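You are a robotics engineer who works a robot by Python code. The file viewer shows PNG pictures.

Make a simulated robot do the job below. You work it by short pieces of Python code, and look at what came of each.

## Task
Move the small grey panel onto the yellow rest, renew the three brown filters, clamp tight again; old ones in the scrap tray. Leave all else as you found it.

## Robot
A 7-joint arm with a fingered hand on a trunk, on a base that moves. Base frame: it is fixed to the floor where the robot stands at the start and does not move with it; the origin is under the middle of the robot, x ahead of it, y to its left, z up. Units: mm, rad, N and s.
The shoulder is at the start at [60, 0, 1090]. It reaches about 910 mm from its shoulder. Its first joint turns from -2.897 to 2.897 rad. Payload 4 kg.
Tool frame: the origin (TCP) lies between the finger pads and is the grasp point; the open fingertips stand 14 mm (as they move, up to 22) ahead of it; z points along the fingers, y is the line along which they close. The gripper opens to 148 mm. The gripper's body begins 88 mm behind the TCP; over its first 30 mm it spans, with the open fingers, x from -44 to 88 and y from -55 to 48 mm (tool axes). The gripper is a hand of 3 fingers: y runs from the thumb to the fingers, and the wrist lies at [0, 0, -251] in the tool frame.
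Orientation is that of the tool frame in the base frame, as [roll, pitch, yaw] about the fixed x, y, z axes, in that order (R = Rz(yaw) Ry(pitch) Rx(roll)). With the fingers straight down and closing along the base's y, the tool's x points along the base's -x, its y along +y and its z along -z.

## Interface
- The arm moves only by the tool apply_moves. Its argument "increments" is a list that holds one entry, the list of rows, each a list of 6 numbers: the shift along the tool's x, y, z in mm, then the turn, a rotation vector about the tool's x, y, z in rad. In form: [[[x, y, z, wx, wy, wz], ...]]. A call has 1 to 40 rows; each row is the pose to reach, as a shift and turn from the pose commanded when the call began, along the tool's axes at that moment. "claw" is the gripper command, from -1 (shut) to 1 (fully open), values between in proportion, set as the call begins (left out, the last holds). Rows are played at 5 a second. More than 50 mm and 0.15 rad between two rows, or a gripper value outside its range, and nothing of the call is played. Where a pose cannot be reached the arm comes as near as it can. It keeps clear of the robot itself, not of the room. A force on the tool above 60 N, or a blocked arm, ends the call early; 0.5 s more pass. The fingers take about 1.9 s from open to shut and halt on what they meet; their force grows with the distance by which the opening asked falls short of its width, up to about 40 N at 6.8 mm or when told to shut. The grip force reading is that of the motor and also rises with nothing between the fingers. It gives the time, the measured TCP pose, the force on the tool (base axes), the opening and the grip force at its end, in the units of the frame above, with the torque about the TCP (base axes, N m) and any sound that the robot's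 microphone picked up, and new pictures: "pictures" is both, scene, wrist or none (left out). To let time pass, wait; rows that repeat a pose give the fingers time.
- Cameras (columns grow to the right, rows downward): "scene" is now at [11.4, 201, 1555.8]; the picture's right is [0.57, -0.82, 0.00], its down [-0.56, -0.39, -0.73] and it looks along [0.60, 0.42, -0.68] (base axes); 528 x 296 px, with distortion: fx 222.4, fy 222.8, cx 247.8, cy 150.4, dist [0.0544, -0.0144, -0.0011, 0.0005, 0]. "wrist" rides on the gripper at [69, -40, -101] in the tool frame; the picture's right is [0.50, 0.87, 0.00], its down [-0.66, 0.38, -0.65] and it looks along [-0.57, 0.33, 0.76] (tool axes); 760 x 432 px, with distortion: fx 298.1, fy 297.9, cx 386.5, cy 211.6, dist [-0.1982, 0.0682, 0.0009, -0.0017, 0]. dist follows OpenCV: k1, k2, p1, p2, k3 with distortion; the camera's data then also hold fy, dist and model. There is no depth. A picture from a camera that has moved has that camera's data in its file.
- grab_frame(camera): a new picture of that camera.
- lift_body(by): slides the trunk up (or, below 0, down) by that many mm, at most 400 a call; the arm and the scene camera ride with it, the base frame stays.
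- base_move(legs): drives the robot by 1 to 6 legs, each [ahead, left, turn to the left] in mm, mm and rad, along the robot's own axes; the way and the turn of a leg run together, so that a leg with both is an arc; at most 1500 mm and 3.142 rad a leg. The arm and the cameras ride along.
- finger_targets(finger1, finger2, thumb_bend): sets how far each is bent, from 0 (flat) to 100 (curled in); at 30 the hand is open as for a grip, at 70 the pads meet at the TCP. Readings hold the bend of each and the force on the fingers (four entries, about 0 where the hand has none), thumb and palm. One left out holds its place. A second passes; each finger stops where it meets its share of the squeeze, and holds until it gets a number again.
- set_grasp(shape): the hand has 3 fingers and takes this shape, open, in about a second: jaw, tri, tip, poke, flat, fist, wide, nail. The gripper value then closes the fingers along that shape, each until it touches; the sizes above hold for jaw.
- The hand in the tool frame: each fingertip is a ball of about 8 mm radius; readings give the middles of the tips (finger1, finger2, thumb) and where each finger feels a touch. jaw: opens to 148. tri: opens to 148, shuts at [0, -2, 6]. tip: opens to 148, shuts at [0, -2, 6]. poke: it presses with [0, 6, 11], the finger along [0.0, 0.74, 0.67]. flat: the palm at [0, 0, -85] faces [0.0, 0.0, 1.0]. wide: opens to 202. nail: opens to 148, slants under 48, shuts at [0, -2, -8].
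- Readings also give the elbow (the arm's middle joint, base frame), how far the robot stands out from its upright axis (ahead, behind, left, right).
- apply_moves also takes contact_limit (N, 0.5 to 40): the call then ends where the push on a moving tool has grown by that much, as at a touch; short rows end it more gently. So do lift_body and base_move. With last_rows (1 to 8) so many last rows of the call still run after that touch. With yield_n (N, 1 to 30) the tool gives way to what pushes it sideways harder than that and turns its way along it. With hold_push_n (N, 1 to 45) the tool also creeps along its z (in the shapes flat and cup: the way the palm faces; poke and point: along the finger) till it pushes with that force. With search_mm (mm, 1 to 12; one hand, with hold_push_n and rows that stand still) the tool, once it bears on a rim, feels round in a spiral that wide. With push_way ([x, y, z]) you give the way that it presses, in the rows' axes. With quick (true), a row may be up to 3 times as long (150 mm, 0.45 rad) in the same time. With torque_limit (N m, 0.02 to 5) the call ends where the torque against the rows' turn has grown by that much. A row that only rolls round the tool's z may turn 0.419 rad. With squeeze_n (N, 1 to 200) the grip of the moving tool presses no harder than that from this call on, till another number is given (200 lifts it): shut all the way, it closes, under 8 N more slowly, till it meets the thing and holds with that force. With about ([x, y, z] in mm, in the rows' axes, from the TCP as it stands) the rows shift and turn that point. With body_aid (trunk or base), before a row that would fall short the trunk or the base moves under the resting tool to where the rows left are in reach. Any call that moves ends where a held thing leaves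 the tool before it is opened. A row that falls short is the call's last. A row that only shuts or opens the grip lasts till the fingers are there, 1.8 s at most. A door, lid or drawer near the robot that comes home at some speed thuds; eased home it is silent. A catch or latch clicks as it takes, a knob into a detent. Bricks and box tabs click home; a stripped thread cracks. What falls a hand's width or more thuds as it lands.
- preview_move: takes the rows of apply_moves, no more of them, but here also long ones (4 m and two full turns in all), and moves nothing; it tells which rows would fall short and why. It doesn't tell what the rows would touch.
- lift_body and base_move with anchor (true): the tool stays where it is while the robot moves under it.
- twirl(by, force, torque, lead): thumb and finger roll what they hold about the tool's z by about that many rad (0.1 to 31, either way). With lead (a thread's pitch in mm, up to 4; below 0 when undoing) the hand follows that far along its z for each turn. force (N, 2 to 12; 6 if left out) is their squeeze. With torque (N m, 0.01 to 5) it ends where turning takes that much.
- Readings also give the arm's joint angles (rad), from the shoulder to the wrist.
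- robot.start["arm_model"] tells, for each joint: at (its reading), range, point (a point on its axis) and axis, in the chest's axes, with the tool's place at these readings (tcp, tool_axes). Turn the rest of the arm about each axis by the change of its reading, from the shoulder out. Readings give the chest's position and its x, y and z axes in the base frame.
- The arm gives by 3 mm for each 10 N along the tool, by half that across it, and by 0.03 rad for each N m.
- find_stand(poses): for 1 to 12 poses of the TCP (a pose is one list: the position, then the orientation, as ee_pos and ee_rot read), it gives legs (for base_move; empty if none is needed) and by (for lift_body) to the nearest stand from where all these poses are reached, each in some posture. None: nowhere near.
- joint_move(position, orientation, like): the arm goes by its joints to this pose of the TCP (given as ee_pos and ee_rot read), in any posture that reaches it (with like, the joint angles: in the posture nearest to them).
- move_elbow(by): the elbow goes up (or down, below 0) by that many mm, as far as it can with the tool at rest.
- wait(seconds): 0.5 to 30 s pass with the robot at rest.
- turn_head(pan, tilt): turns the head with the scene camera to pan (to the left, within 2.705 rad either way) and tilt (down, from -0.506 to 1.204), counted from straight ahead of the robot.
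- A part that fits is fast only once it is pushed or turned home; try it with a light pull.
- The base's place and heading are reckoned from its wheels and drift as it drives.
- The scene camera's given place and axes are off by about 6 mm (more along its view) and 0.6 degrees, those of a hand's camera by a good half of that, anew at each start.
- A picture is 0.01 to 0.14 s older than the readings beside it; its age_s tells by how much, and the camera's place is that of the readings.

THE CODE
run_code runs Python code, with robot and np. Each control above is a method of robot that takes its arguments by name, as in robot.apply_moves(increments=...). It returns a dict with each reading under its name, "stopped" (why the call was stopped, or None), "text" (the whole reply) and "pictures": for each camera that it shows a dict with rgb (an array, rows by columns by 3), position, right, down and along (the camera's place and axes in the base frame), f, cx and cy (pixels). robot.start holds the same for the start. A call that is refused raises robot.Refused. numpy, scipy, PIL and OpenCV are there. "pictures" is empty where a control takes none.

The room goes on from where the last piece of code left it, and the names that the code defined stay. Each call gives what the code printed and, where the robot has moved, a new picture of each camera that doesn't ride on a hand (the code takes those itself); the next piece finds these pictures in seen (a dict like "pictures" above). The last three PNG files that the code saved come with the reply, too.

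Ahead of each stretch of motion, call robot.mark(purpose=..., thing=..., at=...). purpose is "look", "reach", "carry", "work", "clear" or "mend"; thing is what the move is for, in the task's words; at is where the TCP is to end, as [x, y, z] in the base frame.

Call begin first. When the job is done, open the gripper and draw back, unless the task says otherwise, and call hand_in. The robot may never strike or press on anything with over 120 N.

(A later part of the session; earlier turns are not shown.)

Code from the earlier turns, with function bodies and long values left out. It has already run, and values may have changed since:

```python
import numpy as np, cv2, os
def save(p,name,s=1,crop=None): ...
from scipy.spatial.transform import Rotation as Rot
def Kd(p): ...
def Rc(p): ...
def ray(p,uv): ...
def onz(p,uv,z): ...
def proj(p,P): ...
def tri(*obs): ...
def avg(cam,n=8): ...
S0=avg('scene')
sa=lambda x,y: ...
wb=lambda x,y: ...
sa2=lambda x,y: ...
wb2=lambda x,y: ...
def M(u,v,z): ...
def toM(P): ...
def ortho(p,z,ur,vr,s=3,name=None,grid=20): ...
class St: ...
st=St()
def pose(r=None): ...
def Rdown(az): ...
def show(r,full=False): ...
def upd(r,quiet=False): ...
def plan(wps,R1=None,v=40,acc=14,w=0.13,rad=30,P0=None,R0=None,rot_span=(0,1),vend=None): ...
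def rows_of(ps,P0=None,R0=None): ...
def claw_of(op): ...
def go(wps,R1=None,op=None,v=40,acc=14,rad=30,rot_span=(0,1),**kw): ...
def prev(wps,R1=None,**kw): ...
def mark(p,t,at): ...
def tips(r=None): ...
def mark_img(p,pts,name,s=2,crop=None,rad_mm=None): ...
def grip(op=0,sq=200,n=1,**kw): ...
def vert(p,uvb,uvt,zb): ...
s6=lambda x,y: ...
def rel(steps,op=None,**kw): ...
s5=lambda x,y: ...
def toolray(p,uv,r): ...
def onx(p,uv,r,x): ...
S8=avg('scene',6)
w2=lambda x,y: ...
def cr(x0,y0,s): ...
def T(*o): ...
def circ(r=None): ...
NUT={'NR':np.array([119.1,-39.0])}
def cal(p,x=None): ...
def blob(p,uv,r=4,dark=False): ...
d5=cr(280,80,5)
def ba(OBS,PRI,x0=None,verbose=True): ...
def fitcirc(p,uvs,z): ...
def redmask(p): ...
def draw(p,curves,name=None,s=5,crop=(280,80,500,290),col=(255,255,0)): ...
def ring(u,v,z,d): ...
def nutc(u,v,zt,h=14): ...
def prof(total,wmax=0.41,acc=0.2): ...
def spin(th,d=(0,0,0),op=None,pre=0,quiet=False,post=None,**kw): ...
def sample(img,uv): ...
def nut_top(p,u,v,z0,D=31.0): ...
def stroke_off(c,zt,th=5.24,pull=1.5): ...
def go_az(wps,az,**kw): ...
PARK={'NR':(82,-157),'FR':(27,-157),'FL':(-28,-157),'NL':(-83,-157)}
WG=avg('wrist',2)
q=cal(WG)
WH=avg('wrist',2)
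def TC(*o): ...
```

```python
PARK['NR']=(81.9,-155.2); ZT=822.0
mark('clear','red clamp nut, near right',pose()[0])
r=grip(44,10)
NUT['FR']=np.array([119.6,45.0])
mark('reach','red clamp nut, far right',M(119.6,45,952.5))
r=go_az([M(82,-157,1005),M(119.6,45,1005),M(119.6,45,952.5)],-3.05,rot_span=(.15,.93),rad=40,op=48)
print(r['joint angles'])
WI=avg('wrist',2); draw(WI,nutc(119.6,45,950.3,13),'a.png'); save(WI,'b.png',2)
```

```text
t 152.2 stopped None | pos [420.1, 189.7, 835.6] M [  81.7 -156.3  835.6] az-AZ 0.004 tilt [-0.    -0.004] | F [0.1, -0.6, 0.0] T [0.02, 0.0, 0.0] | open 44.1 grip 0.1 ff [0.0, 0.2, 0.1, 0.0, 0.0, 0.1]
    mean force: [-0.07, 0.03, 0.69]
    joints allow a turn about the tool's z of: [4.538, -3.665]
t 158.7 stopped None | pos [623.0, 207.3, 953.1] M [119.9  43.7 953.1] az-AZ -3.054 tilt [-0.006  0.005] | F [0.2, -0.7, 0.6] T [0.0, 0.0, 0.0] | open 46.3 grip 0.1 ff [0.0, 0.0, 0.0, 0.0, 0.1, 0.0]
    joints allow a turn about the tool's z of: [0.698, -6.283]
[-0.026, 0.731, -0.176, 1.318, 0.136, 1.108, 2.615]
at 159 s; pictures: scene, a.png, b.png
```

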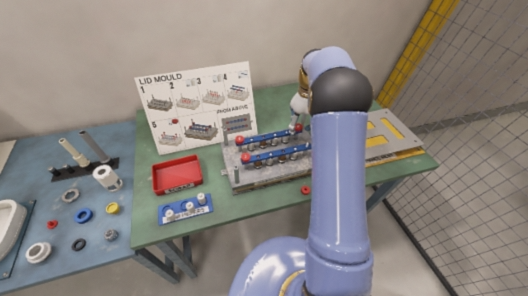

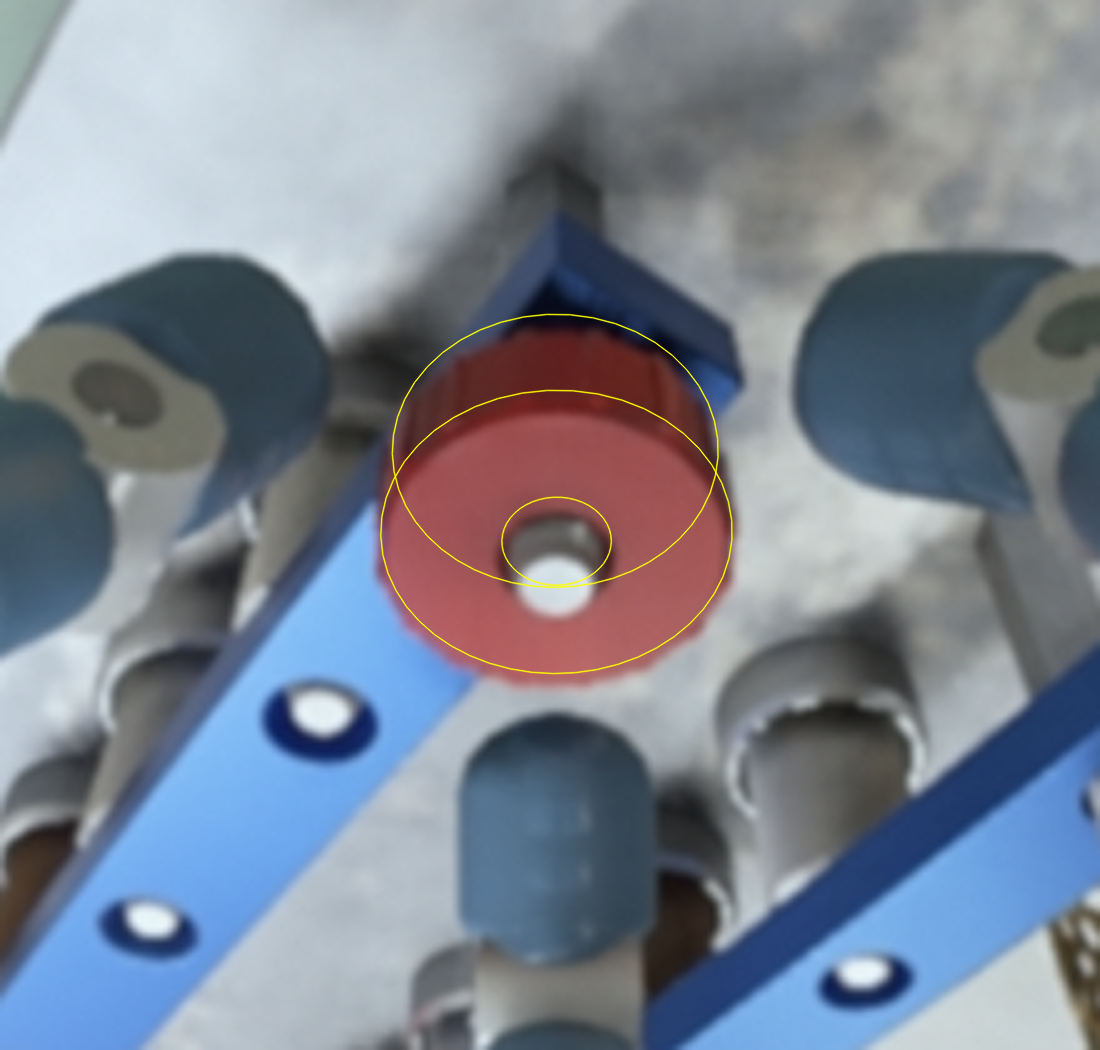

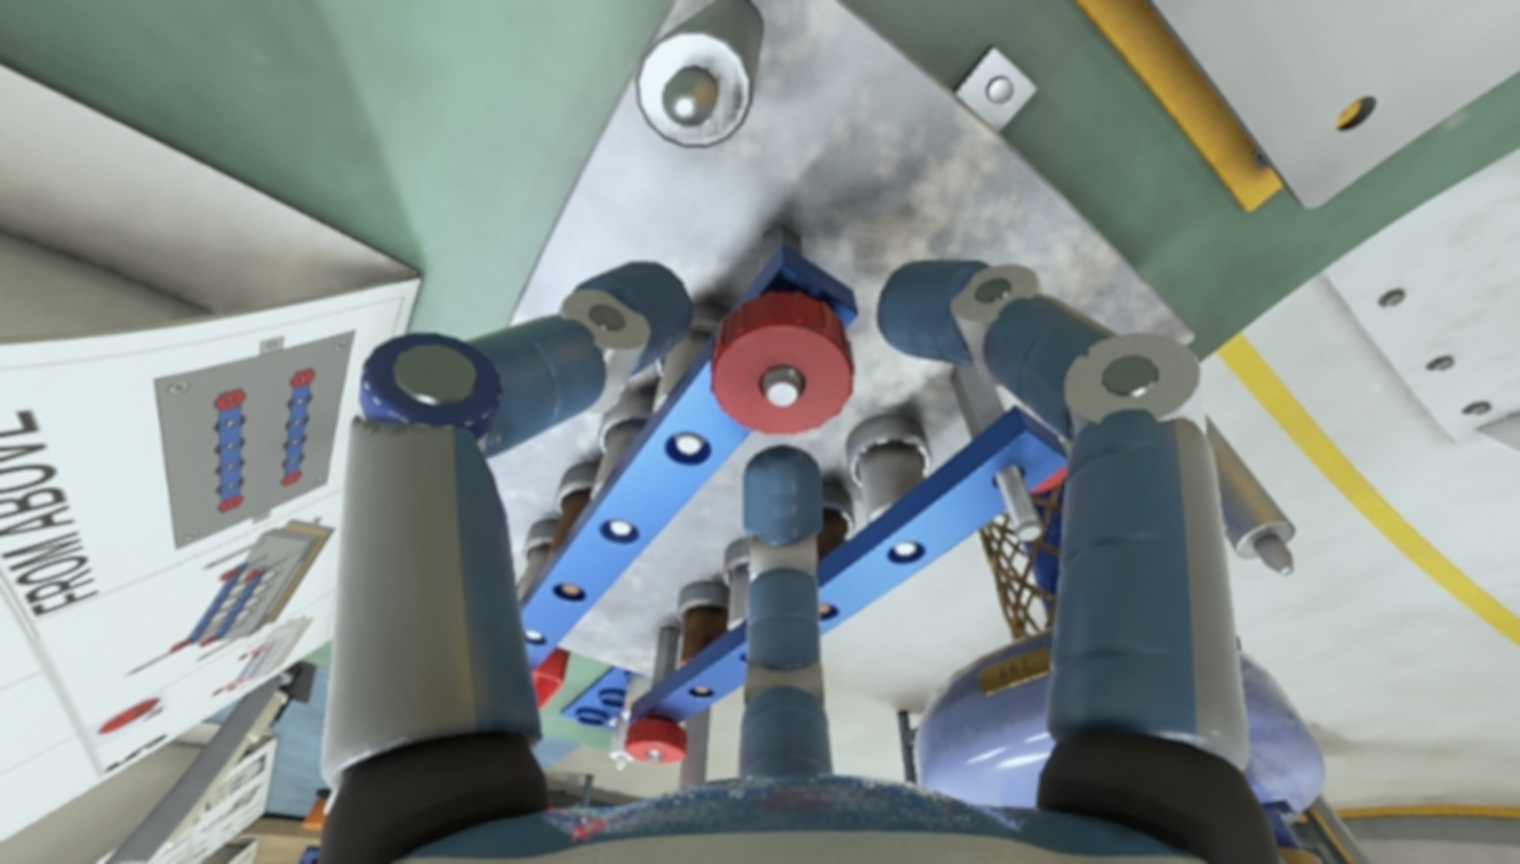

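```python
mark('work','red clamp nut, far right',M(119.6,45,958))
r=grip(0,20); circ()
W0_=avg('wrist',1)
for i in range(4):
    r=upd(robot.apply_moves(increments=[[[0,0,0,0,0,-0.06]]]))
W=avg('wrist',1); save(W0_,'a.png',5,(280,80,500,290)); save(W,'b.png',5,(280,80,500,290))
for nm,a_,b_ in (('TR',(972,310),(745,185)),('TL',(686,263),(404,233)),('BL',(661,455),(478,463))):
    X,e=tri((S0,(a_[0]/3-.33,a_[1]/3-.33)),(S8,(b_[0]/3-.33,b_[1]/3-.33))); print('sign',nm,toM(X),e)
```

```text
t 161.1 stopped None | pos [622.7, 207.7, 951.9] M [119.4  43.5 951.9] az-AZ -3.053 tilt [-0.005  0.003] | F [0.0, 2.2, -0.6] T [0.02, -0.01, -0.01] | open 26.2 grip 19.5 ff [12.5, 13.2, 0.0, 0.0, 12.5, 0.0]
    mean force: [-0.11, 0.84, 0.23]
    touch: [[13.0, 8.1, 5.8], [-11.2, 7.2, 4.7], [0.7, -15.5, 4.3]]
    joints allow a turn about the tool's z of: [0.698, -6.283]
centre of tips: tool [ 0.5 -1.7  5. ] radius 20.1 M [119.8  45.2 946.9]
t 161.6 stopped None | pos [622.8, 207.4, 951.9] M [119.8  43.6 951.9] az-AZ -2.993 tilt [0.002 0.004] | F [-0.8, 2.5, 1.0] T [0.05, 0.02, -0.06] | open 26.6 grip 20.1 ff [16.1, 18.7, 0.1, 0.0, 15.6, 0.0]
    touch: [[11.9, 7.8, 5.6], [-12.6, 6.1, 6.3], [0.9, -16.0, 4.9]]
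    joints allow a turn about the tool's z of: [0.873, -6.283]
t 162.3 stopped None | pos [622.6, 207.0, 952.3] M [120.1  43.3 952.3] az-AZ -2.936 tilt [-0.002  0.007] | F [-1.8, 1.3, 0.6] T [0.05, 0.03, -0.1] | open 26.6 grip 20.1 ff [15.4, 19.9, 0.1, 0.0, 15.5, 0.0]
    touch: [[11.2, 7.9, 5.2], [-12.9, 5.9, 4.8], [0.5, -15.7, 4.9]]
    joints allow a turn about the tool's z of: [0.873, -6.109]
t 163.7 stopped None | pos [622.7, 207.5, 952.6] M [119.6  43.5 952.6] az-AZ -2.879 tilt [-0.005 -0.002] | F [-2.0, 0.2, -2.4] T [0.06, -0.01, -0.25] | open 26.5 grip 19.8 ff [17.8, 20.4, 0.0, 0.0, 14.1, 0.0]
    touch: [[12.2, 8.3, 5.3], [-13.7, 6.9, 6.5], [1.4, -14.4, 4.5]]
    joints allow a turn about the tool's z of: [0.873, -6.109]
t 164.3 stopped None | pos [622.9, 207.8, 952.6] M [119.4  43.8 952.6] az-AZ -2.817 tilt [-0.004  0.001] | F [-3.5, 1.1, -3.1] T [0.01, 0.04, -0.18] | open 26.5 grip 20.0 ff [19.9, 19.6, 0.0, 0.0, 14.3, 0.0]
    touch: [[12.8, 8.6, 4.9], [-12.5, 7.7, 5.7], [1.5, -14.9, 4.1]]
    joints allow a turn about the tool's z of: [1.047, -6.109]
sign TR [ -10.6  306.9 1075.2] [0.0, 0.0]
sign TL [-428.5  304.9 1076. ] [0.6, 0.6]
sign BL [-433.6  169.4  800.9] [2.1, 2.1]
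at 164 s; pictures: scene, a.png, b.png
```

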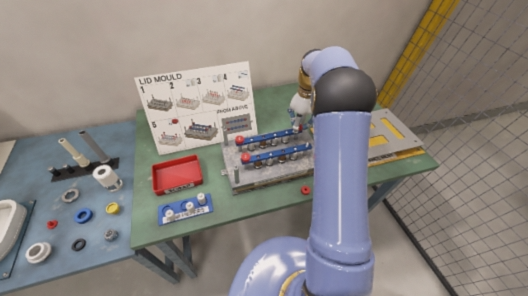

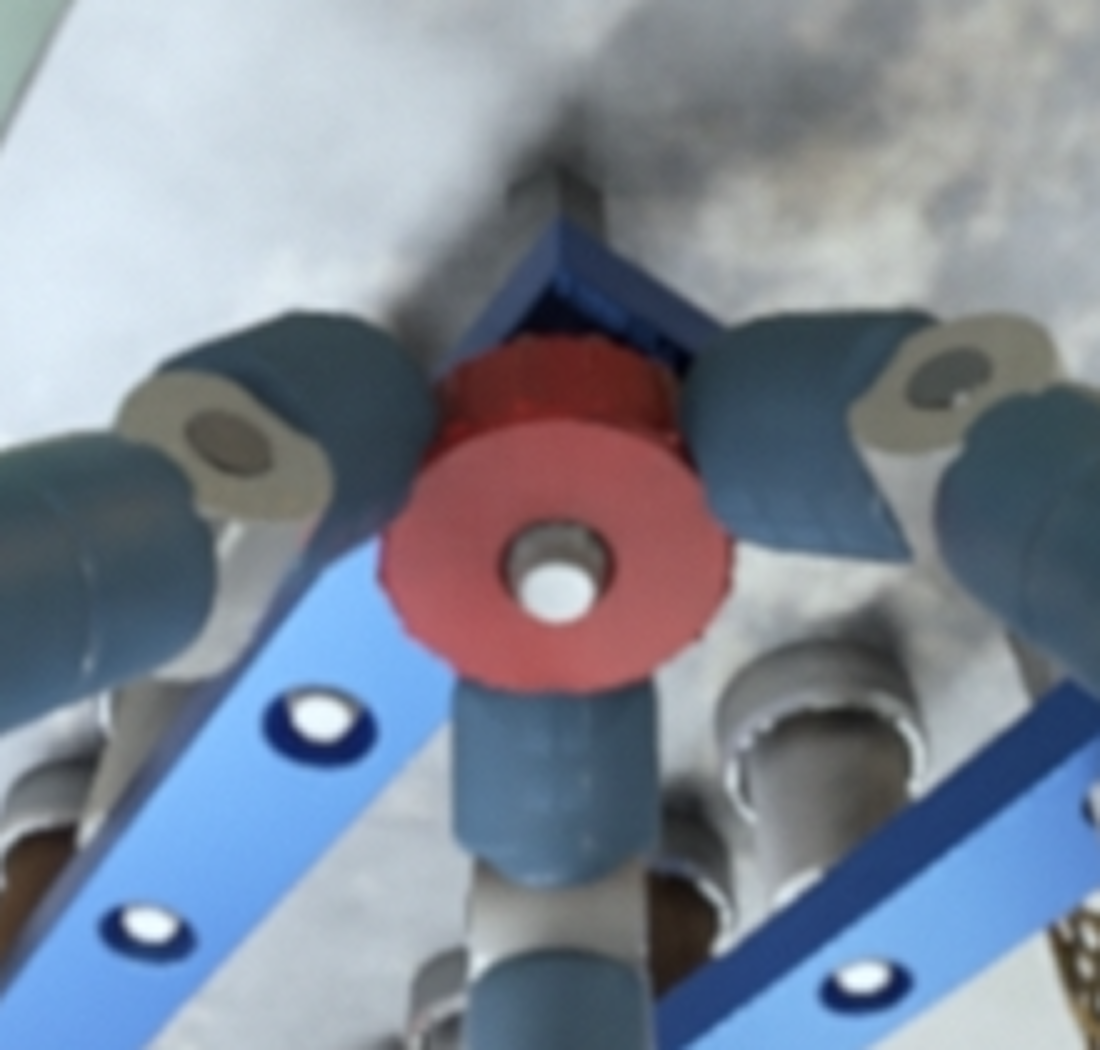

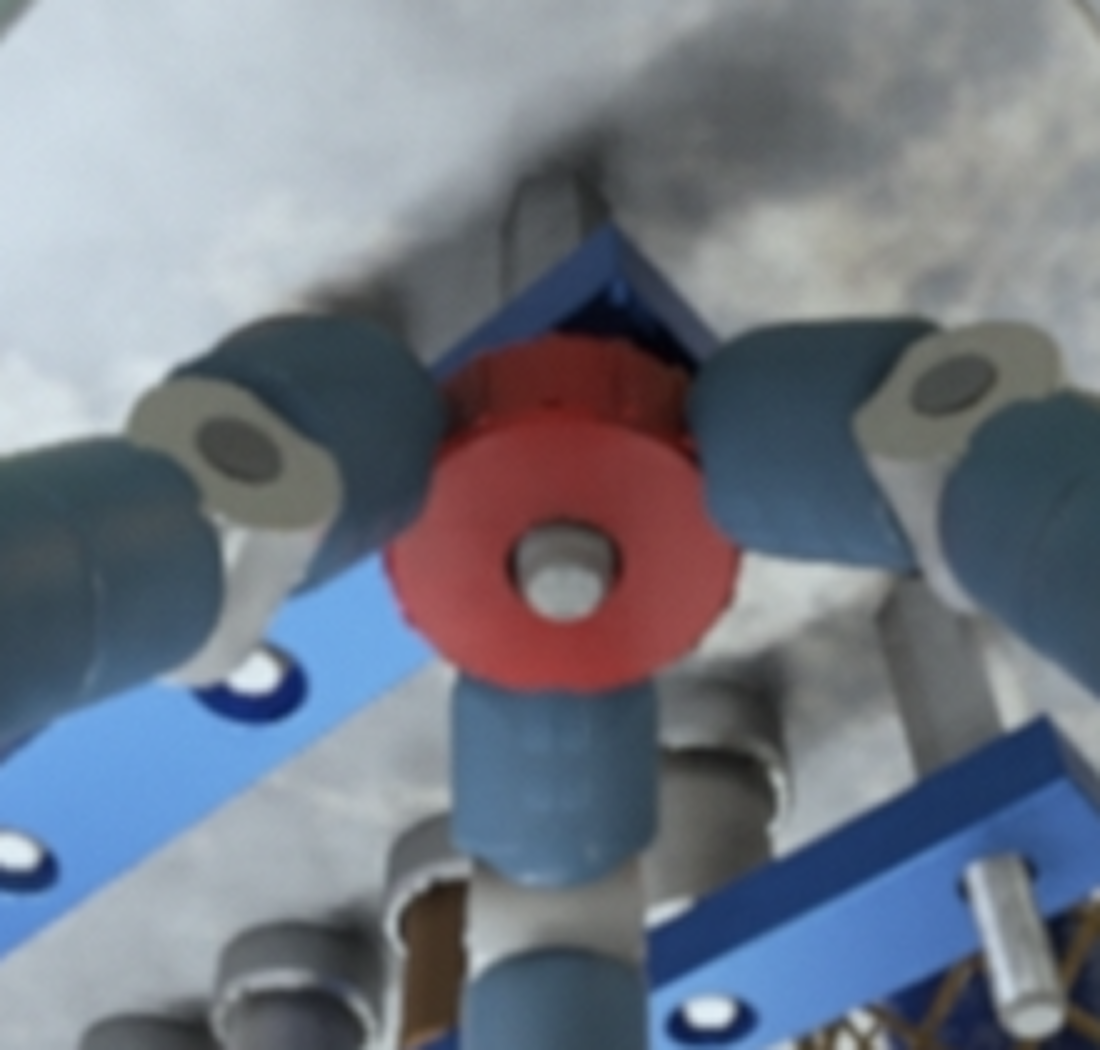

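```python
r=upd(robot.apply_moves(increments=[[[0,0,0,0,0,-0.1],[0,0,0,0,0,-0.22]]]))
if abs(r['wrist_torque'][2])<0.3:
    r=spin(-5.3,(0,0,1.05),squeeze_n=12); print(r['joint angles'])
    st.az=2.7
    W=avg('wrist',1); print(nut_top(W,119.8,45.2,952)); save(W,'a.png',5,(280,80,500,290))
```

```text
t 165.1 stopped None | pos [622.7, 208.7, 952.6] M [118.5  43.8 952.6] az-AZ -2.601 tilt [-0.003 -0.001] | F [-2.2, 3.2, -3.1] T [0.03, 0.04, -0.16] | open 26.3 grip 20.0 ff [19.9, 17.3, 0.0, 0.0, 15.7, 0.1]
    touch: [[13.3, 6.9, 5.2], [-10.1, 9.1, 5.4], [0.8, -14.8, 5.0]]
    joints allow a turn about the tool's z of: [1.222, -5.76]
t 168.4 stopped None | pos [624.1, 208.0, 954.0] M [119.5  45.  954. ] az-AZ 2.705 tilt [-0.002  0.003] | F [0.0, 3.3, -0.2] T [0.06, -0.01, -0.01] | open 26.0 grip 11.6 ff [11.0, 11.6, 0.1, 0.0, 8.5, 0.0]
    touch: [[14.0, 8.0, 5.8], [-11.0, 8.8, 6.2], [1.5, -15.0, 5.0]]
    joints allow a turn about the tool's z of: [6.283, -0.524]
[0.627, 0.955, 1.012, 1.316, -0.799, 1.293, -2.585]
951.6
at 168 s; pictures: scene, a.png
```

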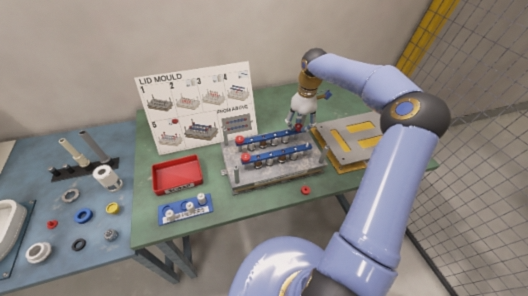

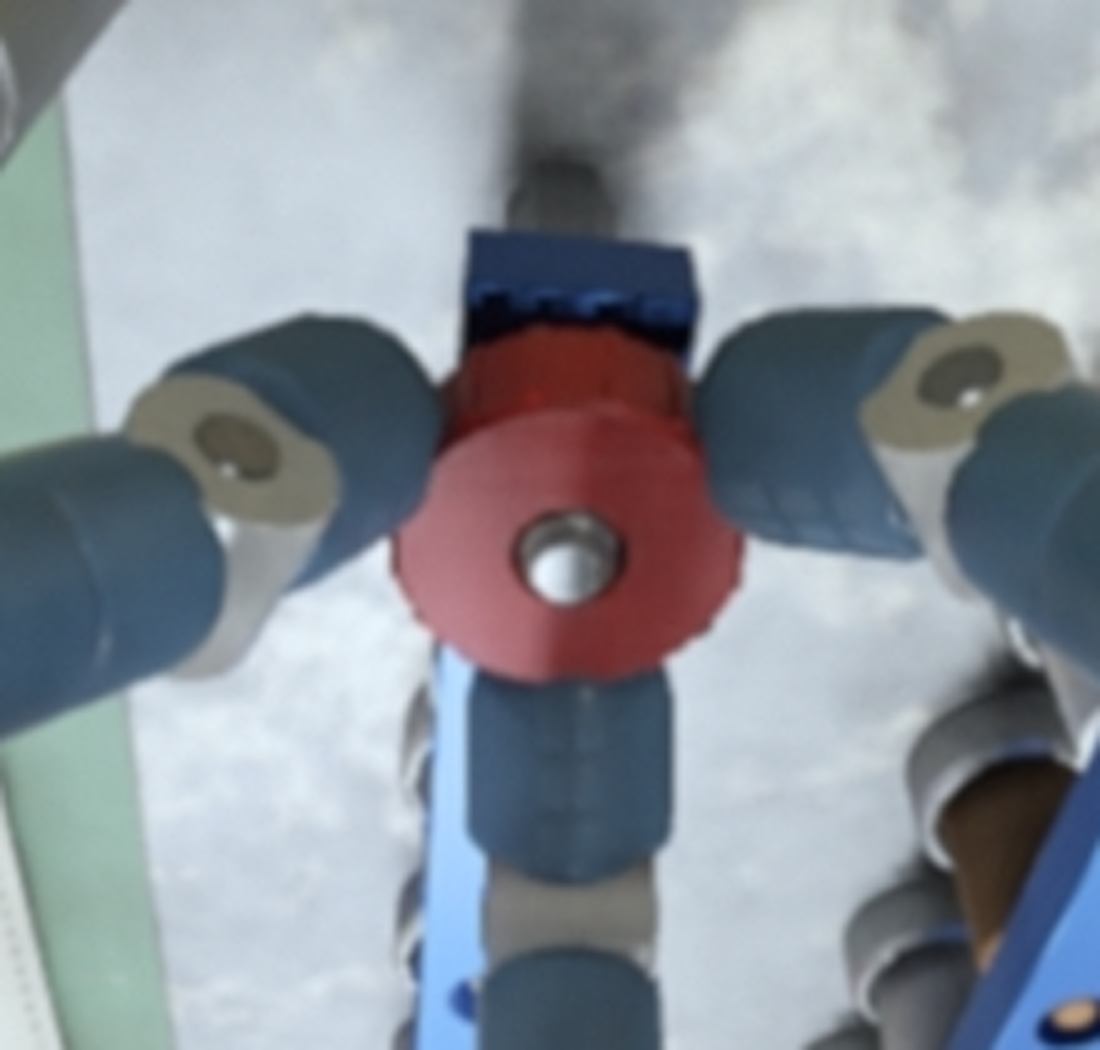

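```python
def strokes_off(c,n,th=5.75,ztip0=None):
    for i in range(n):
        P=toM(pose()[0]); e=np.clip((np.array(c)-P[:2])*.3,-.6,.6)
        r=spin(th,(e[0],e[1],0),op=40,quiet=True); P1=toM(pose()[0])
        if r['stopped']: show(r); return r
        r=spin(-th,(0,0,1.25*th/6.283),op=0,pre=1,squeeze_n=10,quiet=True)
        W=avg('wrist',1); z=nut_top(W,c[0],c[1],P1[2])
        print('t',r['t'],r['stopped'],'open pose',P1,'end',toM(pose()[0]),'F',r['contact_force'],'Tz',r['wrist_torque'][2],'open',r['opening'],'nut top',z)
        if r['stopped'] or np.linalg.norm(r['contact_force'])>15: show(r); return r
    return r
def lift_nut():
    r=rel([(0,0,2),(0,0,5),(0,0,10),(0,0,16),(0,0,22)],contact_limit=4); circ(); return r
NUT['FR']=np.array([119.7,45.1])
r=strokes_off(NUT['FR'],4)
if not r['stopped']:
    mark('carry','red clamp nut, far right',M(119.7,45.1,980))
    r=lift_nut()
W=avg('wrist',2); WJ=W; save(W,'a.png',5,(280,80,500,290))
```

```text
t 177.1 None open pose [119.6  43.2 953.9] end [120.5  45.  953.5] F [1.4, 3.4, -1.5] Tz -0.02 open 27.6 nut top 953.5
t 185.8 None open pose [119.9  43.9 954.1] end [118.9  44.  955.9] F [1.9, 3.1, -1.8] Tz -0.03 open 24.9 nut top 954.0
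t 194.4 None open pose [121.2  43.9 955.6] end [120.   45.5 957.5] F [-0.3, 1.7, -1.6] Tz -0.05 open 25.2 nut top 953.7
t 202.6 None open pose [120.3  45.  957.1] end [120.1  42.8 958.2] F [3.8, -0.5, -0.5] Tz 0.0 open 25.5 nut top 956.0
t 204.1 stopped None | pos [623.3, 207.7, 980.6] M [119.6  44.1 980.6] az-AZ 2.709 tilt [0.001 0.001] | F [0.5, -0.5, -0.5] T [0.03, 0.04, 0.01] | open 25.7 grip 7.1 ff [6.8, 7.0, 0.1, 0.0, 6.6, 0.0]
    touch: [[11.4, 7.6, 5.9], [-13.4, 6.6, 5.7], [-1.6, -15.3, 6.4]]
    joints allow a turn about the tool's z of: [6.283, -0.524]
centre of tips: tool [-0.4 -0.7  6.1] radius 20.5 M [119.6  44.9 974.5]
at 204 s; pictures: scene, a.png
```

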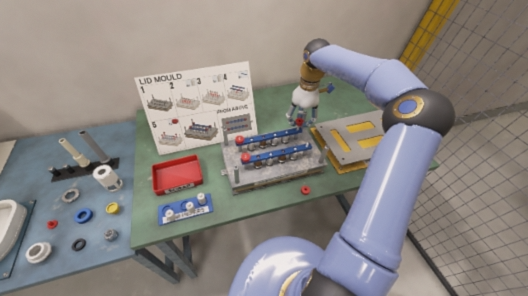

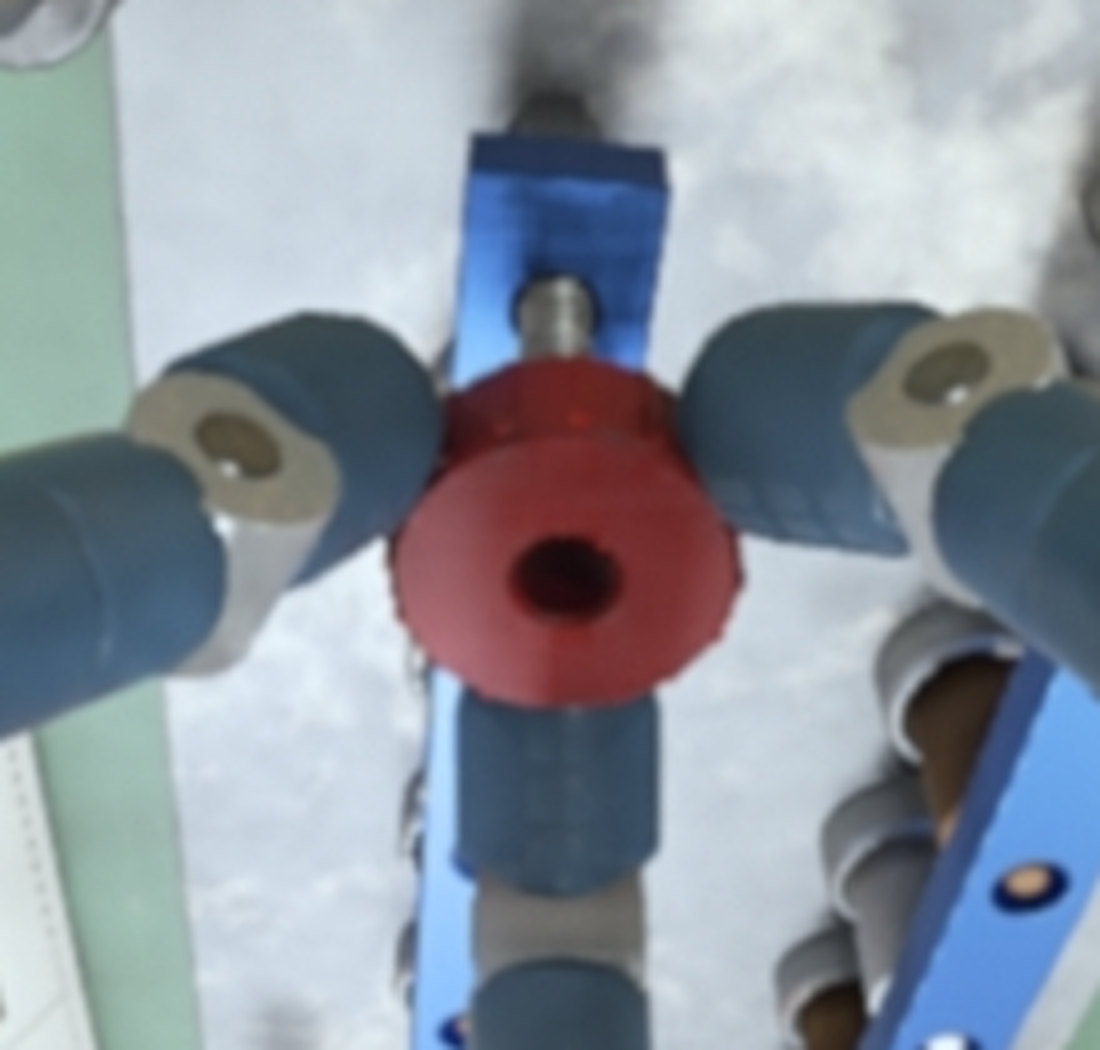

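```python
def park_nut(name,label,frm):
    u,v=PARK[name]
    mark('carry',label,M(u,v,837))
    r=go_az([M(frm[0],frm[1]-8,1003),M(u,v,1003),M(u,v,850)],0,rot_span=(0,.75),rad=40)
    dz=toM(pose()[0])[2]-836
    r=rel([(0,0,-x) for x in (dz*.4,dz*.7,dz*.9,dz+1,dz+3,dz+5)],contact_limit=3); c=circ(); P,R=pose()
    PARK[name]=tuple(toM(P+R@c)[:2]); 
    return r
PARK['FR']=(27,-156)
r=park_nut('FR','red clamp nut, far right',NUT['FR'])
assert r['stopped'] and r['ee_pos'][2]<841
mark('clear','red clamp nut, far right',pose()[0])
r=grip(44,10)
WK=avg('wrist',2); save(WK,'a.png',2)
mark('reach','red clamp nut, far left',M(-105,45,995))
r=go_az([M(27,-156,1005),M(-105,45,1005),M(-105,45,992)],-2.75,rot_span=(.15,.98),rad=40,op=48)
print(r['joint angles'])
WL=avg('wrist',2); draw(WL,nutc(-105,45,950.3,13),'b.png');
```

```text
t 209.9 stopped None | pos [404.8, 242.2, 849.8] M [  27.1 -156.8  849.8] az-AZ 0.000 tilt [-0.004  0.001] | F [-0.4, 0.2, 0.1] T [-0.01, -0.01, -0.04] | open 24.3 grip 7.2 ff [6.2, 7.4, 0.1, 0.1, 5.8, 0.0]
    touch: [[11.5, 7.4, 6.2], [-12.6, 8.2, 5.8], [-0.7, -15.5, 5.8]]
    joints allow a turn about the tool's z of: [4.363, -3.84]
t 211.4 stopped stopped in row 5: the force on the tool changed by as much as was asked; the commanded pose now lies on the row's line, as far along as the tool got | pos [406.0, 242.1, 837.4] M [  27.5 -155.7  837.4] az-AZ 0.000 tilt [-0.004  0.001] | F [-1.0, -0.7, 0.1] T [0.0, -0.02, -0.02] | open 25.3 grip 8.4 ff [7.6, 8.3, 0.1, 0.1, 6.7, 0.0]
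    touch: [[11.7, 8.0, 6.0], [-13.4, 7.9, 5.4], [-1.1, -15.1, 5.6]]
    joints allow a turn about the tool's z of: [4.363, -3.84]
    stopped in row 5: the force on the tool changed by as much as was asked; the commanded pose now lies on the row's line, as far along as the tool got
centre of tips: tool [0.  0.4 5.8] radius 20.4 M [  27.4 -155.3  831.6]
t 212.7 stopped None | pos [406.0, 242.1, 837.5] M [  27.5 -155.7  837.5] az-AZ 0.000 tilt [-0.004  0.001] | F [0.8, -0.9, 0.5] T [-0.03, -0.01, -0.03] | open 43.8 grip 0.0 ff [0.0, 0.1, 0.0, 0.0, 0.0, 0.0]
    mean force: [0.03, 0.06, 0.56]
    joints allow a turn about the tool's z of: [4.363, -3.84]
t 218.1 stopped None | pos [561.8, 425.4, 991.7] M [-106.6   44.1  991.7] az-AZ -2.752 tilt [0.    0.004] | F [0.4, -0.2, -0.2] T [0.01, 0.0, 0.01] | open 47.3 grip 0.0 ff [0.0, 0.0, 0.0, 0.0, 0.0, 0.1]
    joints allow a turn about the tool's z of: [0.175, -6.283]
[-0.143, 0.597, 0.288, 1.445, -0.175, 1.122, 2.941]
at 218 s; pictures: scene, a.png, b.png
```

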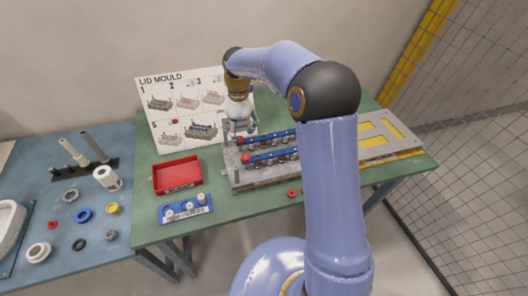

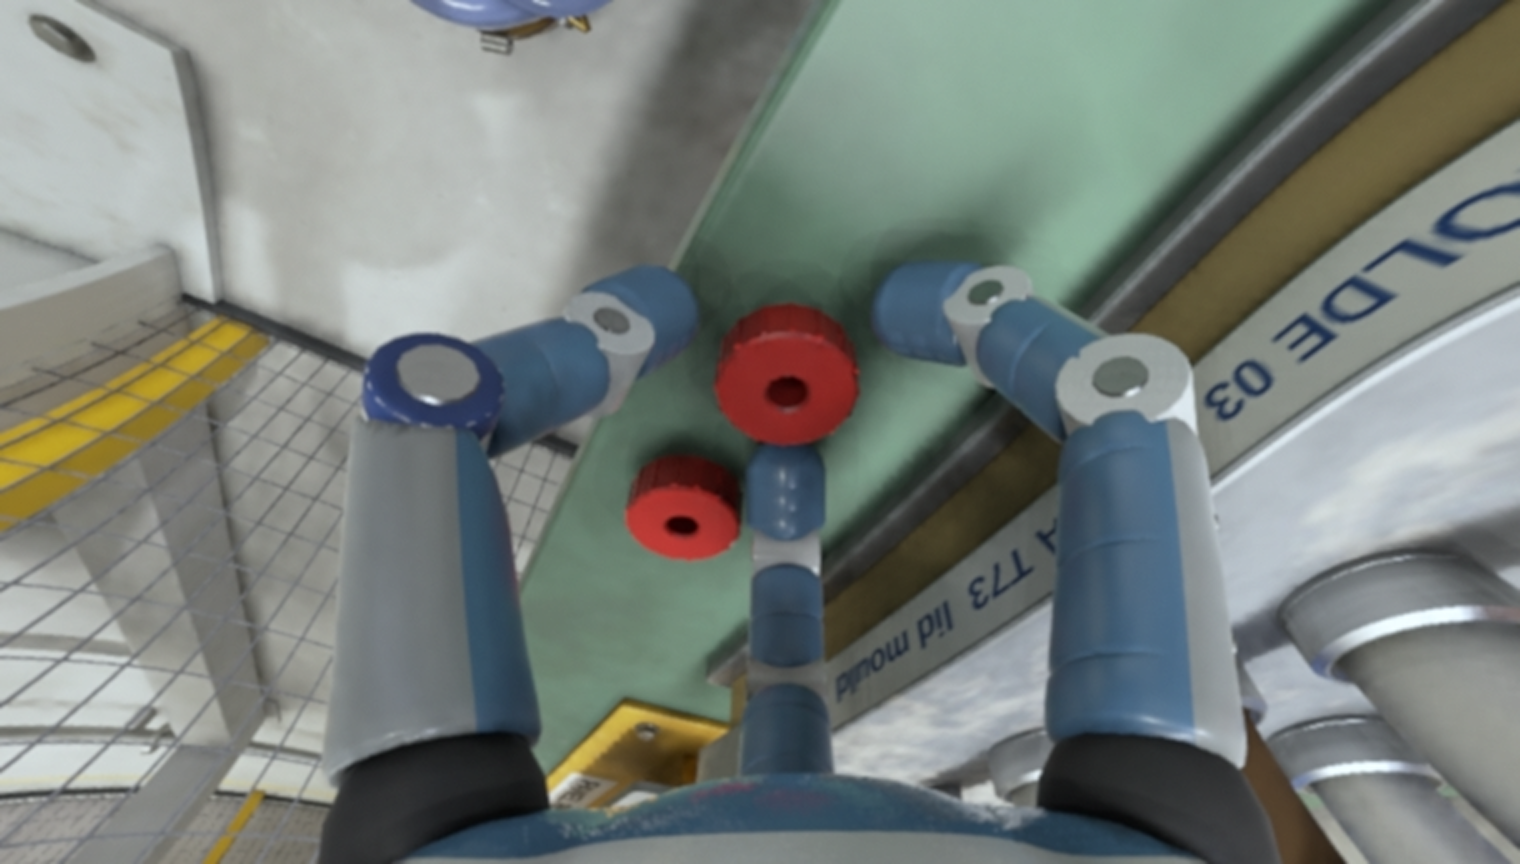

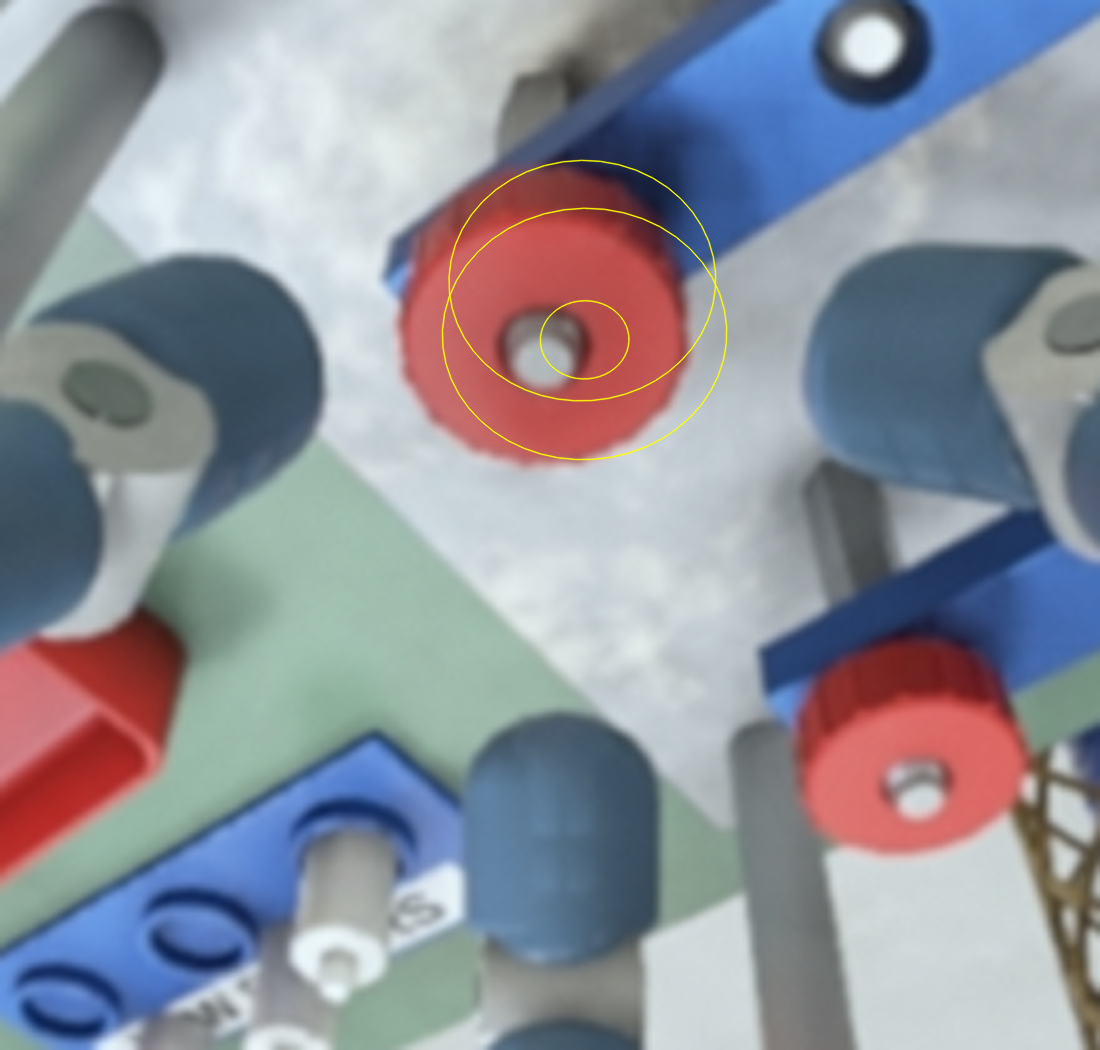

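```python
q=cal(WL)
FL=toM(onz(q,d5(543,364),953.5)); NL=toM(onz(q,d5(920,796),953.5)); print(FL,NL,toM(onz(q,d5(870,44),932)))
print('FR from WI',toM(onz(cal(WI),d5(555,587),953.5)),'NR from WI',toM(onz(cal(WI),w2(1030,533),953.5)))
mark('reach','red clamp nut, far left',M(FL[0],FL[1],952.5))
r=go_az([M(FL[0],FL[1],952.5)],-2.75)
WM=avg('wrist',2); draw(WM,nutc(FL[0],FL[1],950.3,13),'a.png')
r=grip(0,16); circ()
```

```text
[-109.2   46.8  953.5] [-108.5  -36.3  953.5] [-63.8  47.7 932. ]
FR from WI [117.5  43.7 953.5] NR from WI [117.9 -42.2 953.5]
t 219.4 stopped None | pos [565.0, 428.6, 952.1] M [-108.8   48.   952.1] az-AZ -2.751 tilt [ 0.001 -0.004] | F [-1.1, -0.8, 0.1] T [-0.01, 0.02, 0.0] | open 47.3 grip 0.1 ff [0.1, 0.1, 0.1, 0.0, 0.0, 0.0]
    joints allow a turn about the tool's z of: [0.873, -6.283]
t 221.0 stopped None | pos [565.1, 428.9, 951.9] M [-109.1   48.2  951.9] az-AZ -2.751 tilt [ 0.001 -0.004] | F [-0.3, -0.5, 0.1] T [-0.02, -0.01, -0.01] | open 26.9 grip 16.0 ff [12.4, 12.5, 0.0, 0.0, 11.7, 0.1]
    mean force: [-0.08, -0.01, -0.05]
    touch: [[14.5, 7.9, 4.9], [-13.3, 8.2, 5.6], [0.3, -12.7, 4.3]]
    joints allow a turn about the tool's z of: [0.873, -6.283]
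centre of tips: tool [0.8 3.1 4.9] radius 20.3 M [-107.2   45.7  947. ]
at 221 s; pictures: scene, a.png
```

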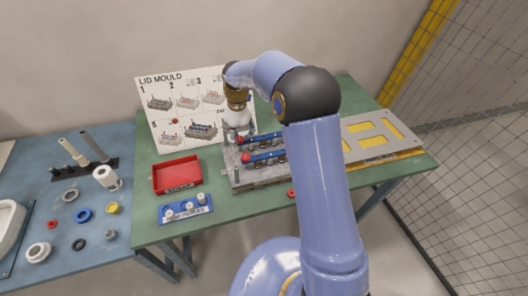

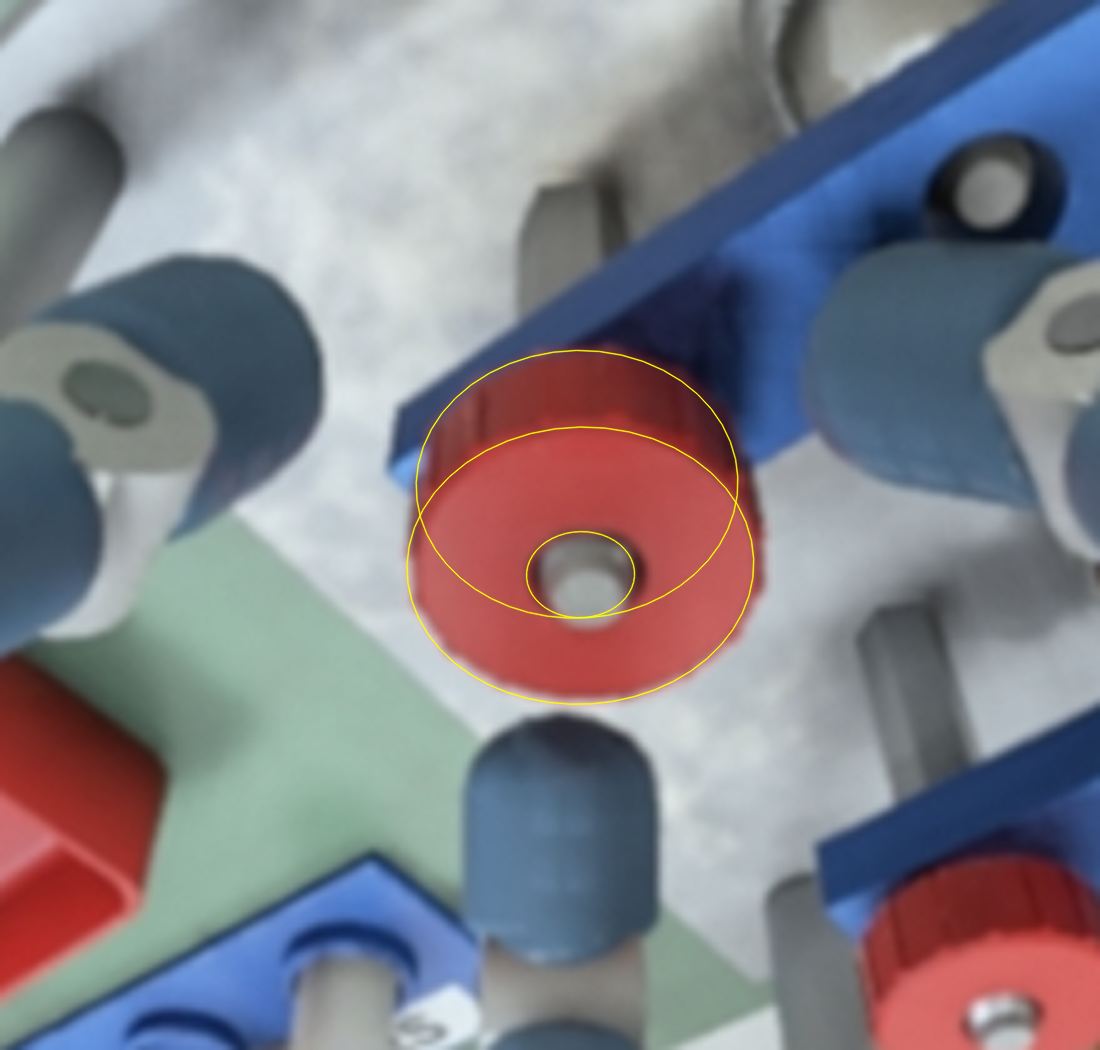

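```python
def spin_ecc(th,c,dz,**kw):
    c=np.array([c[0],c[1],0.]); rows=[]
    for x in prof(th):
        s=c-Rot.from_rotvec([0,0,th*x]).apply(c); rows.append([float(s[0]),float(s[1]),float(-dz*x),0,0,float(th*x)])
    return upd(robot.apply_moves(increments=[rows],**kw))
def strokes_off(c,n,th=5.75,g0=0.3):
    for i in range(n):
        P=toM(pose()[0]); e=np.clip((np.array(c)-P[:2])*(g0 if i==0 else .3),-4,4)
        r=spin(th,(e[0],e[1],0),op=40,quiet=True); P1=toM(pose()[0])
        if r['stopped']: show(r); return r
        r=spin(-th,(0,0,1.25*th/6.283),op=0,pre=1,squeeze_n=10,quiet=True)
        W=avg('wrist',1); z=nut_top(W,c[0],c[1],P1[2])
        print('t',r['t'],r['stopped'],'open pose',P1,'end',toM(pose()[0]),'F',r['contact_force'],'Tz',r['wrist_torque'][2],'open',r['opening'],'nut top',z)
        if r['stopped'] or np.linalg.norm(r['contact_force'])>15: show(r); return r
    return r
NUT['FL']=np.array([-107.5,45.9])
mark('work','red clamp nut, far left',M(*NUT['FL'],958))
r=spin_ecc(-5.75,(0.8,3.1),1.1); st.az=3.0; print(r['joint angles'])
assert not r['stopped']
r=strokes_off(NUT['FL'],4,g0=.9)
if not r['stopped']:
    mark('carry','red clamp nut, far left',M(*NUT['FL'],980))
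    r=lift_nut()
W=avg('wrist',2); WN=W; save(W,'a.png',5,(280,80,500,290))
```

```text
t 225.0 stopped None | pos [565.7, 428.3, 953.9] M [-108.3   48.6  953.9] az-AZ 3.008 tilt [0.001 0.   ] | F [-0.5, 5.3, -4.1] T [0.06, 0.0, -0.01] | open 25.9 grip 16.3 ff [13.0, 13.4, 0.0, 0.1, 12.0, 0.0]
    touch: [[15.2, 8.0, 4.5], [-12.7, 9.4, 4.8], [0.0, -11.9, 3.9]]
    joints allow a turn about the tool's z of: [6.283, -0.698]
[0.363, 1.047, 1.283, 1.473, -1.012, 1.372, -2.304]
t 234.0 None open pose [-104.5   44.1  953.9] end [-106.6   44.4  956.2] F [-2.8, 2.7, -0.6] Tz -0.03 open 25.2 nut top 954.3
t 242.2 None open pose [-105.2   46.4  955.4] end [-106.4   45.9  956.6] F [-4.2, 0.4, -0.6] Tz -0.01 open 25.1 nut top 955.3
t 251.4 None open pose [-106.4   45.8  956.7] end [-107.1   46.4  959.2] F [-1.2, 2.8, -1.8] Tz -0.02 open 23.7 nut top 954.9
t 260.1 None open pose [-106.6   47.3  958.7] end [-106.7   45.5  958.9] F [0.4, -0.4, 0.6] Tz 0.0 open 22.4 nut top 956.1
t 261.5 stopped None | pos [562.4, 426.1, 980.9] M [-107.1   44.8  980.9] az-AZ 3.000 tilt [0.003 0.   ] | F [-0.8, -0.3, -1.2] T [-0.01, 0.02, -0.04] | open 22.3 grip 6.5 ff [6.4, 8.0, 0.0, 0.1, 9.4, 0.0]
    touch: [[12.2, 6.7, 4.4], [-13.5, 7.0, 6.4], [0.1, -14.9, 6.6]]
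    joints allow a turn about the tool's z of: [6.283, -0.698]
centre of tips: tool [-0.9 -0.2  6.4] radius 20.1 M [-108.    45.2  974.5]
at 262 s; pictures: scene, a.png
```

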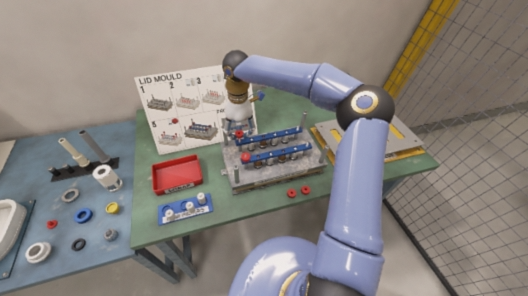

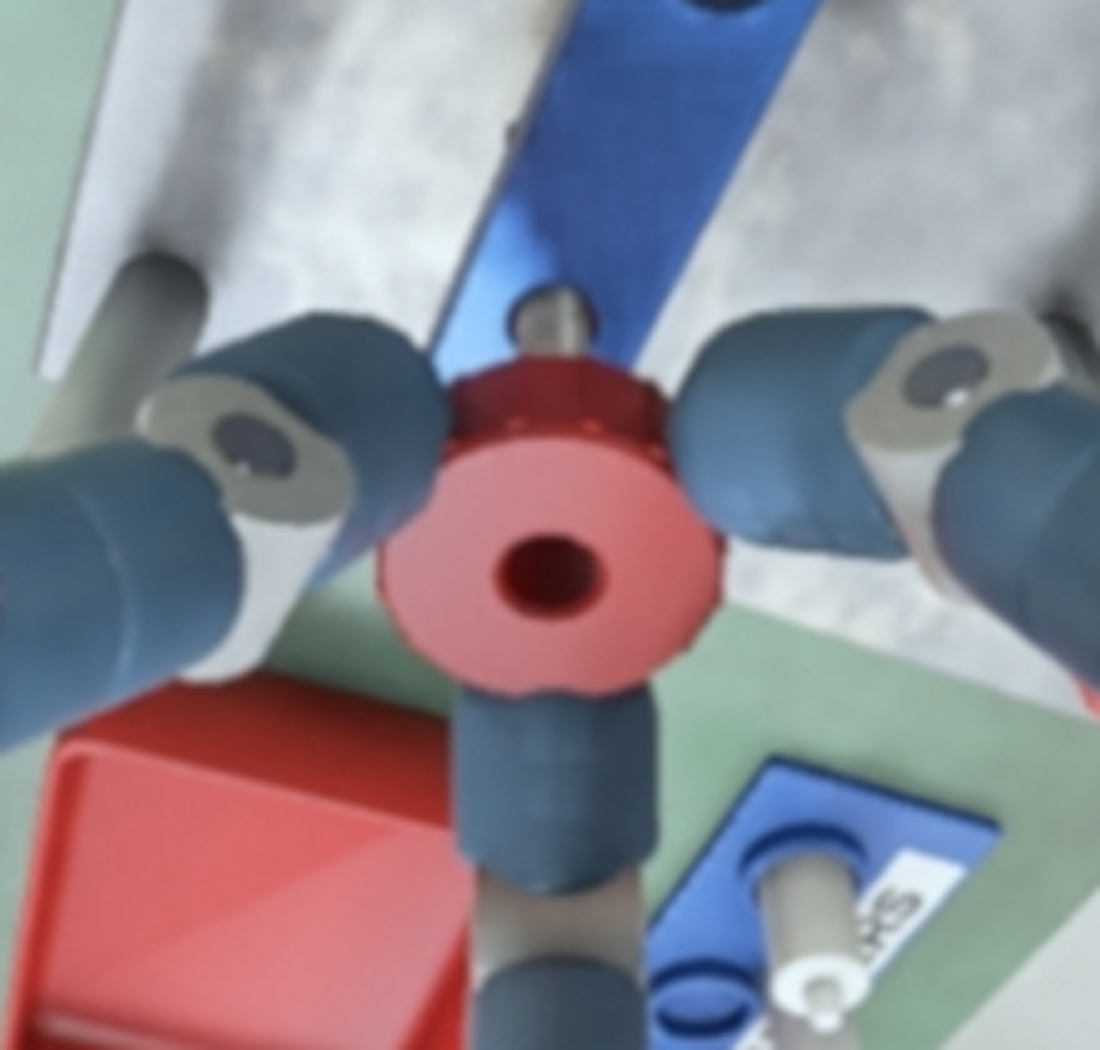

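```python
print(st.r['elbow'])
PARK['FL']=(-28,-156)
r=park_nut('FL','red clamp nut, far left',NUT['FL'])
assert r['stopped'] and r['ee_pos'][2]<842
mark('clear','red clamp nut, far left',pose()[0])
r=grip(44,10)
NUT['NL']=np.array([-107.3,-38.3])
mark('reach','red clamp nut, near left',M(*NUT['NL'],952.5))
r=go_az([M(-28,-156,1005),M(*NUT['NL'],1005),M(*NUT['NL'],952.5)],-2.75,rot_span=(.16,.95),rad=35,op=48)
print(r['joint angles'])
WO=avg('wrist',2); draw(WO,nutc(*NUT['NL'],950.3,13),'b.png'); save(WO,'a.png',2)
r=grip(0,16); cNL=circ()
```

```text
[354.9, 179.0, 1259.7]
t 268.2 stopped None | pos [392.0, 294.6, 851.1] M [ -26.9 -154.9  851.1] az-AZ 0.000 tilt [-0.003 -0.004] | F [0.9, 0.3, 0.1] T [-0.02, 0.0, -0.01] | open 22.1 grip 7.2 ff [5.9, 8.0, 0.1, 0.0, 9.6, 0.0]
    touch: [[11.7, 7.9, 5.7], [-14.2, 7.5, 7.3], [-1.0, -14.1, 5.9]]
    joints allow a turn about the tool's z of: [4.189, -4.014]
t 269.6 stopped stopped in row 4: the force on the tool changed by as much as was asked; the commanded pose now lies on the row's line, as far along as the tool got | pos [391.9, 294.1, 839.9] M [ -26.4 -155.1  839.9] az-AZ 0.000 tilt [-0.003 -0.004] | F [0.7, 0.2, 1.9] T [-0.03, -0.03, 0.0] | open 22.6 grip 8.0 ff [6.9, 9.4, 0.0, 0.0, 10.4, 0.0]
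    touch: [[12.0, 8.1, 5.9], [-14.8, 6.9, 7.2], [-0.1, -13.5, 5.7]]
    joints allow a turn about the tool's z of: [4.189, -4.014]
    stopped in row 4: the force on the tool changed by as much as was asked; the commanded pose now lies on the row's line, as far along as the tool got
centre of tips: tool [-1.3  1.3  5.9] radius 19.8 M [ -25.1 -153.8  834. ]
t 270.9 stopped None | pos [391.8, 294.2, 839.6] M [ -26.5 -155.2  839.6] az-AZ 0.000 tilt [-0.005 -0.004] | F [-0.1, 0.1, -0.4] T [0.02, 0.01, 0.01] | open 45.0 grip 0.1 ff [0.1, 0.1, 0.0, 0.0, 0.0, 0.0]
    mean force: [-0.12, -0.25, 0.7]
    joints allow a turn about the tool's z of: [4.189, -4.014]
t 276.7 stopped None | pos [482.2, 402.9, 953.6] M [-106.6  -38.7  953.6] az-AZ -2.747 tilt [-0.    -0.004] | F [0.3, -0.7, 0.0] T [0.06, 0.03, 0.03] | open 48.4 grip 0.0 ff [0.0, 0.2, 0.0, 0.0, 0.0, 0.1]
    joints allow a turn about the tool's z of: [1.047, -6.283]
[-0.061, 0.435, 0.361, 1.861, -0.199, 0.881, 2.995]
t 278.2 stopped None | pos [482.4, 402.8, 953.5] M [-106.4  -38.5  953.5] az-AZ -2.745 tilt [ 0.003 -0.004] | F [0.5, 0.4, -0.1] T [0.04, 0.02, -0.01] | open 25.9 grip 10.8 ff [5.2, 5.6, 0.1, 0.0, 6.2, 0.1]
    mean force: [0.02, -0.02, 0.21]
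    touch: [[13.0, 4.8, 5.9], [-13.7, 6.4, 5.9], [-0.2, -16.5, 5.9]]
    joints allow a turn about the tool's z of: [1.047, -6.283]
centre of tips: tool [-1.3 -2.2  6.3] radius 20.5 M [-108.5  -37.   947.2]
at 278 s; pictures: scene, b.png, a.png
```

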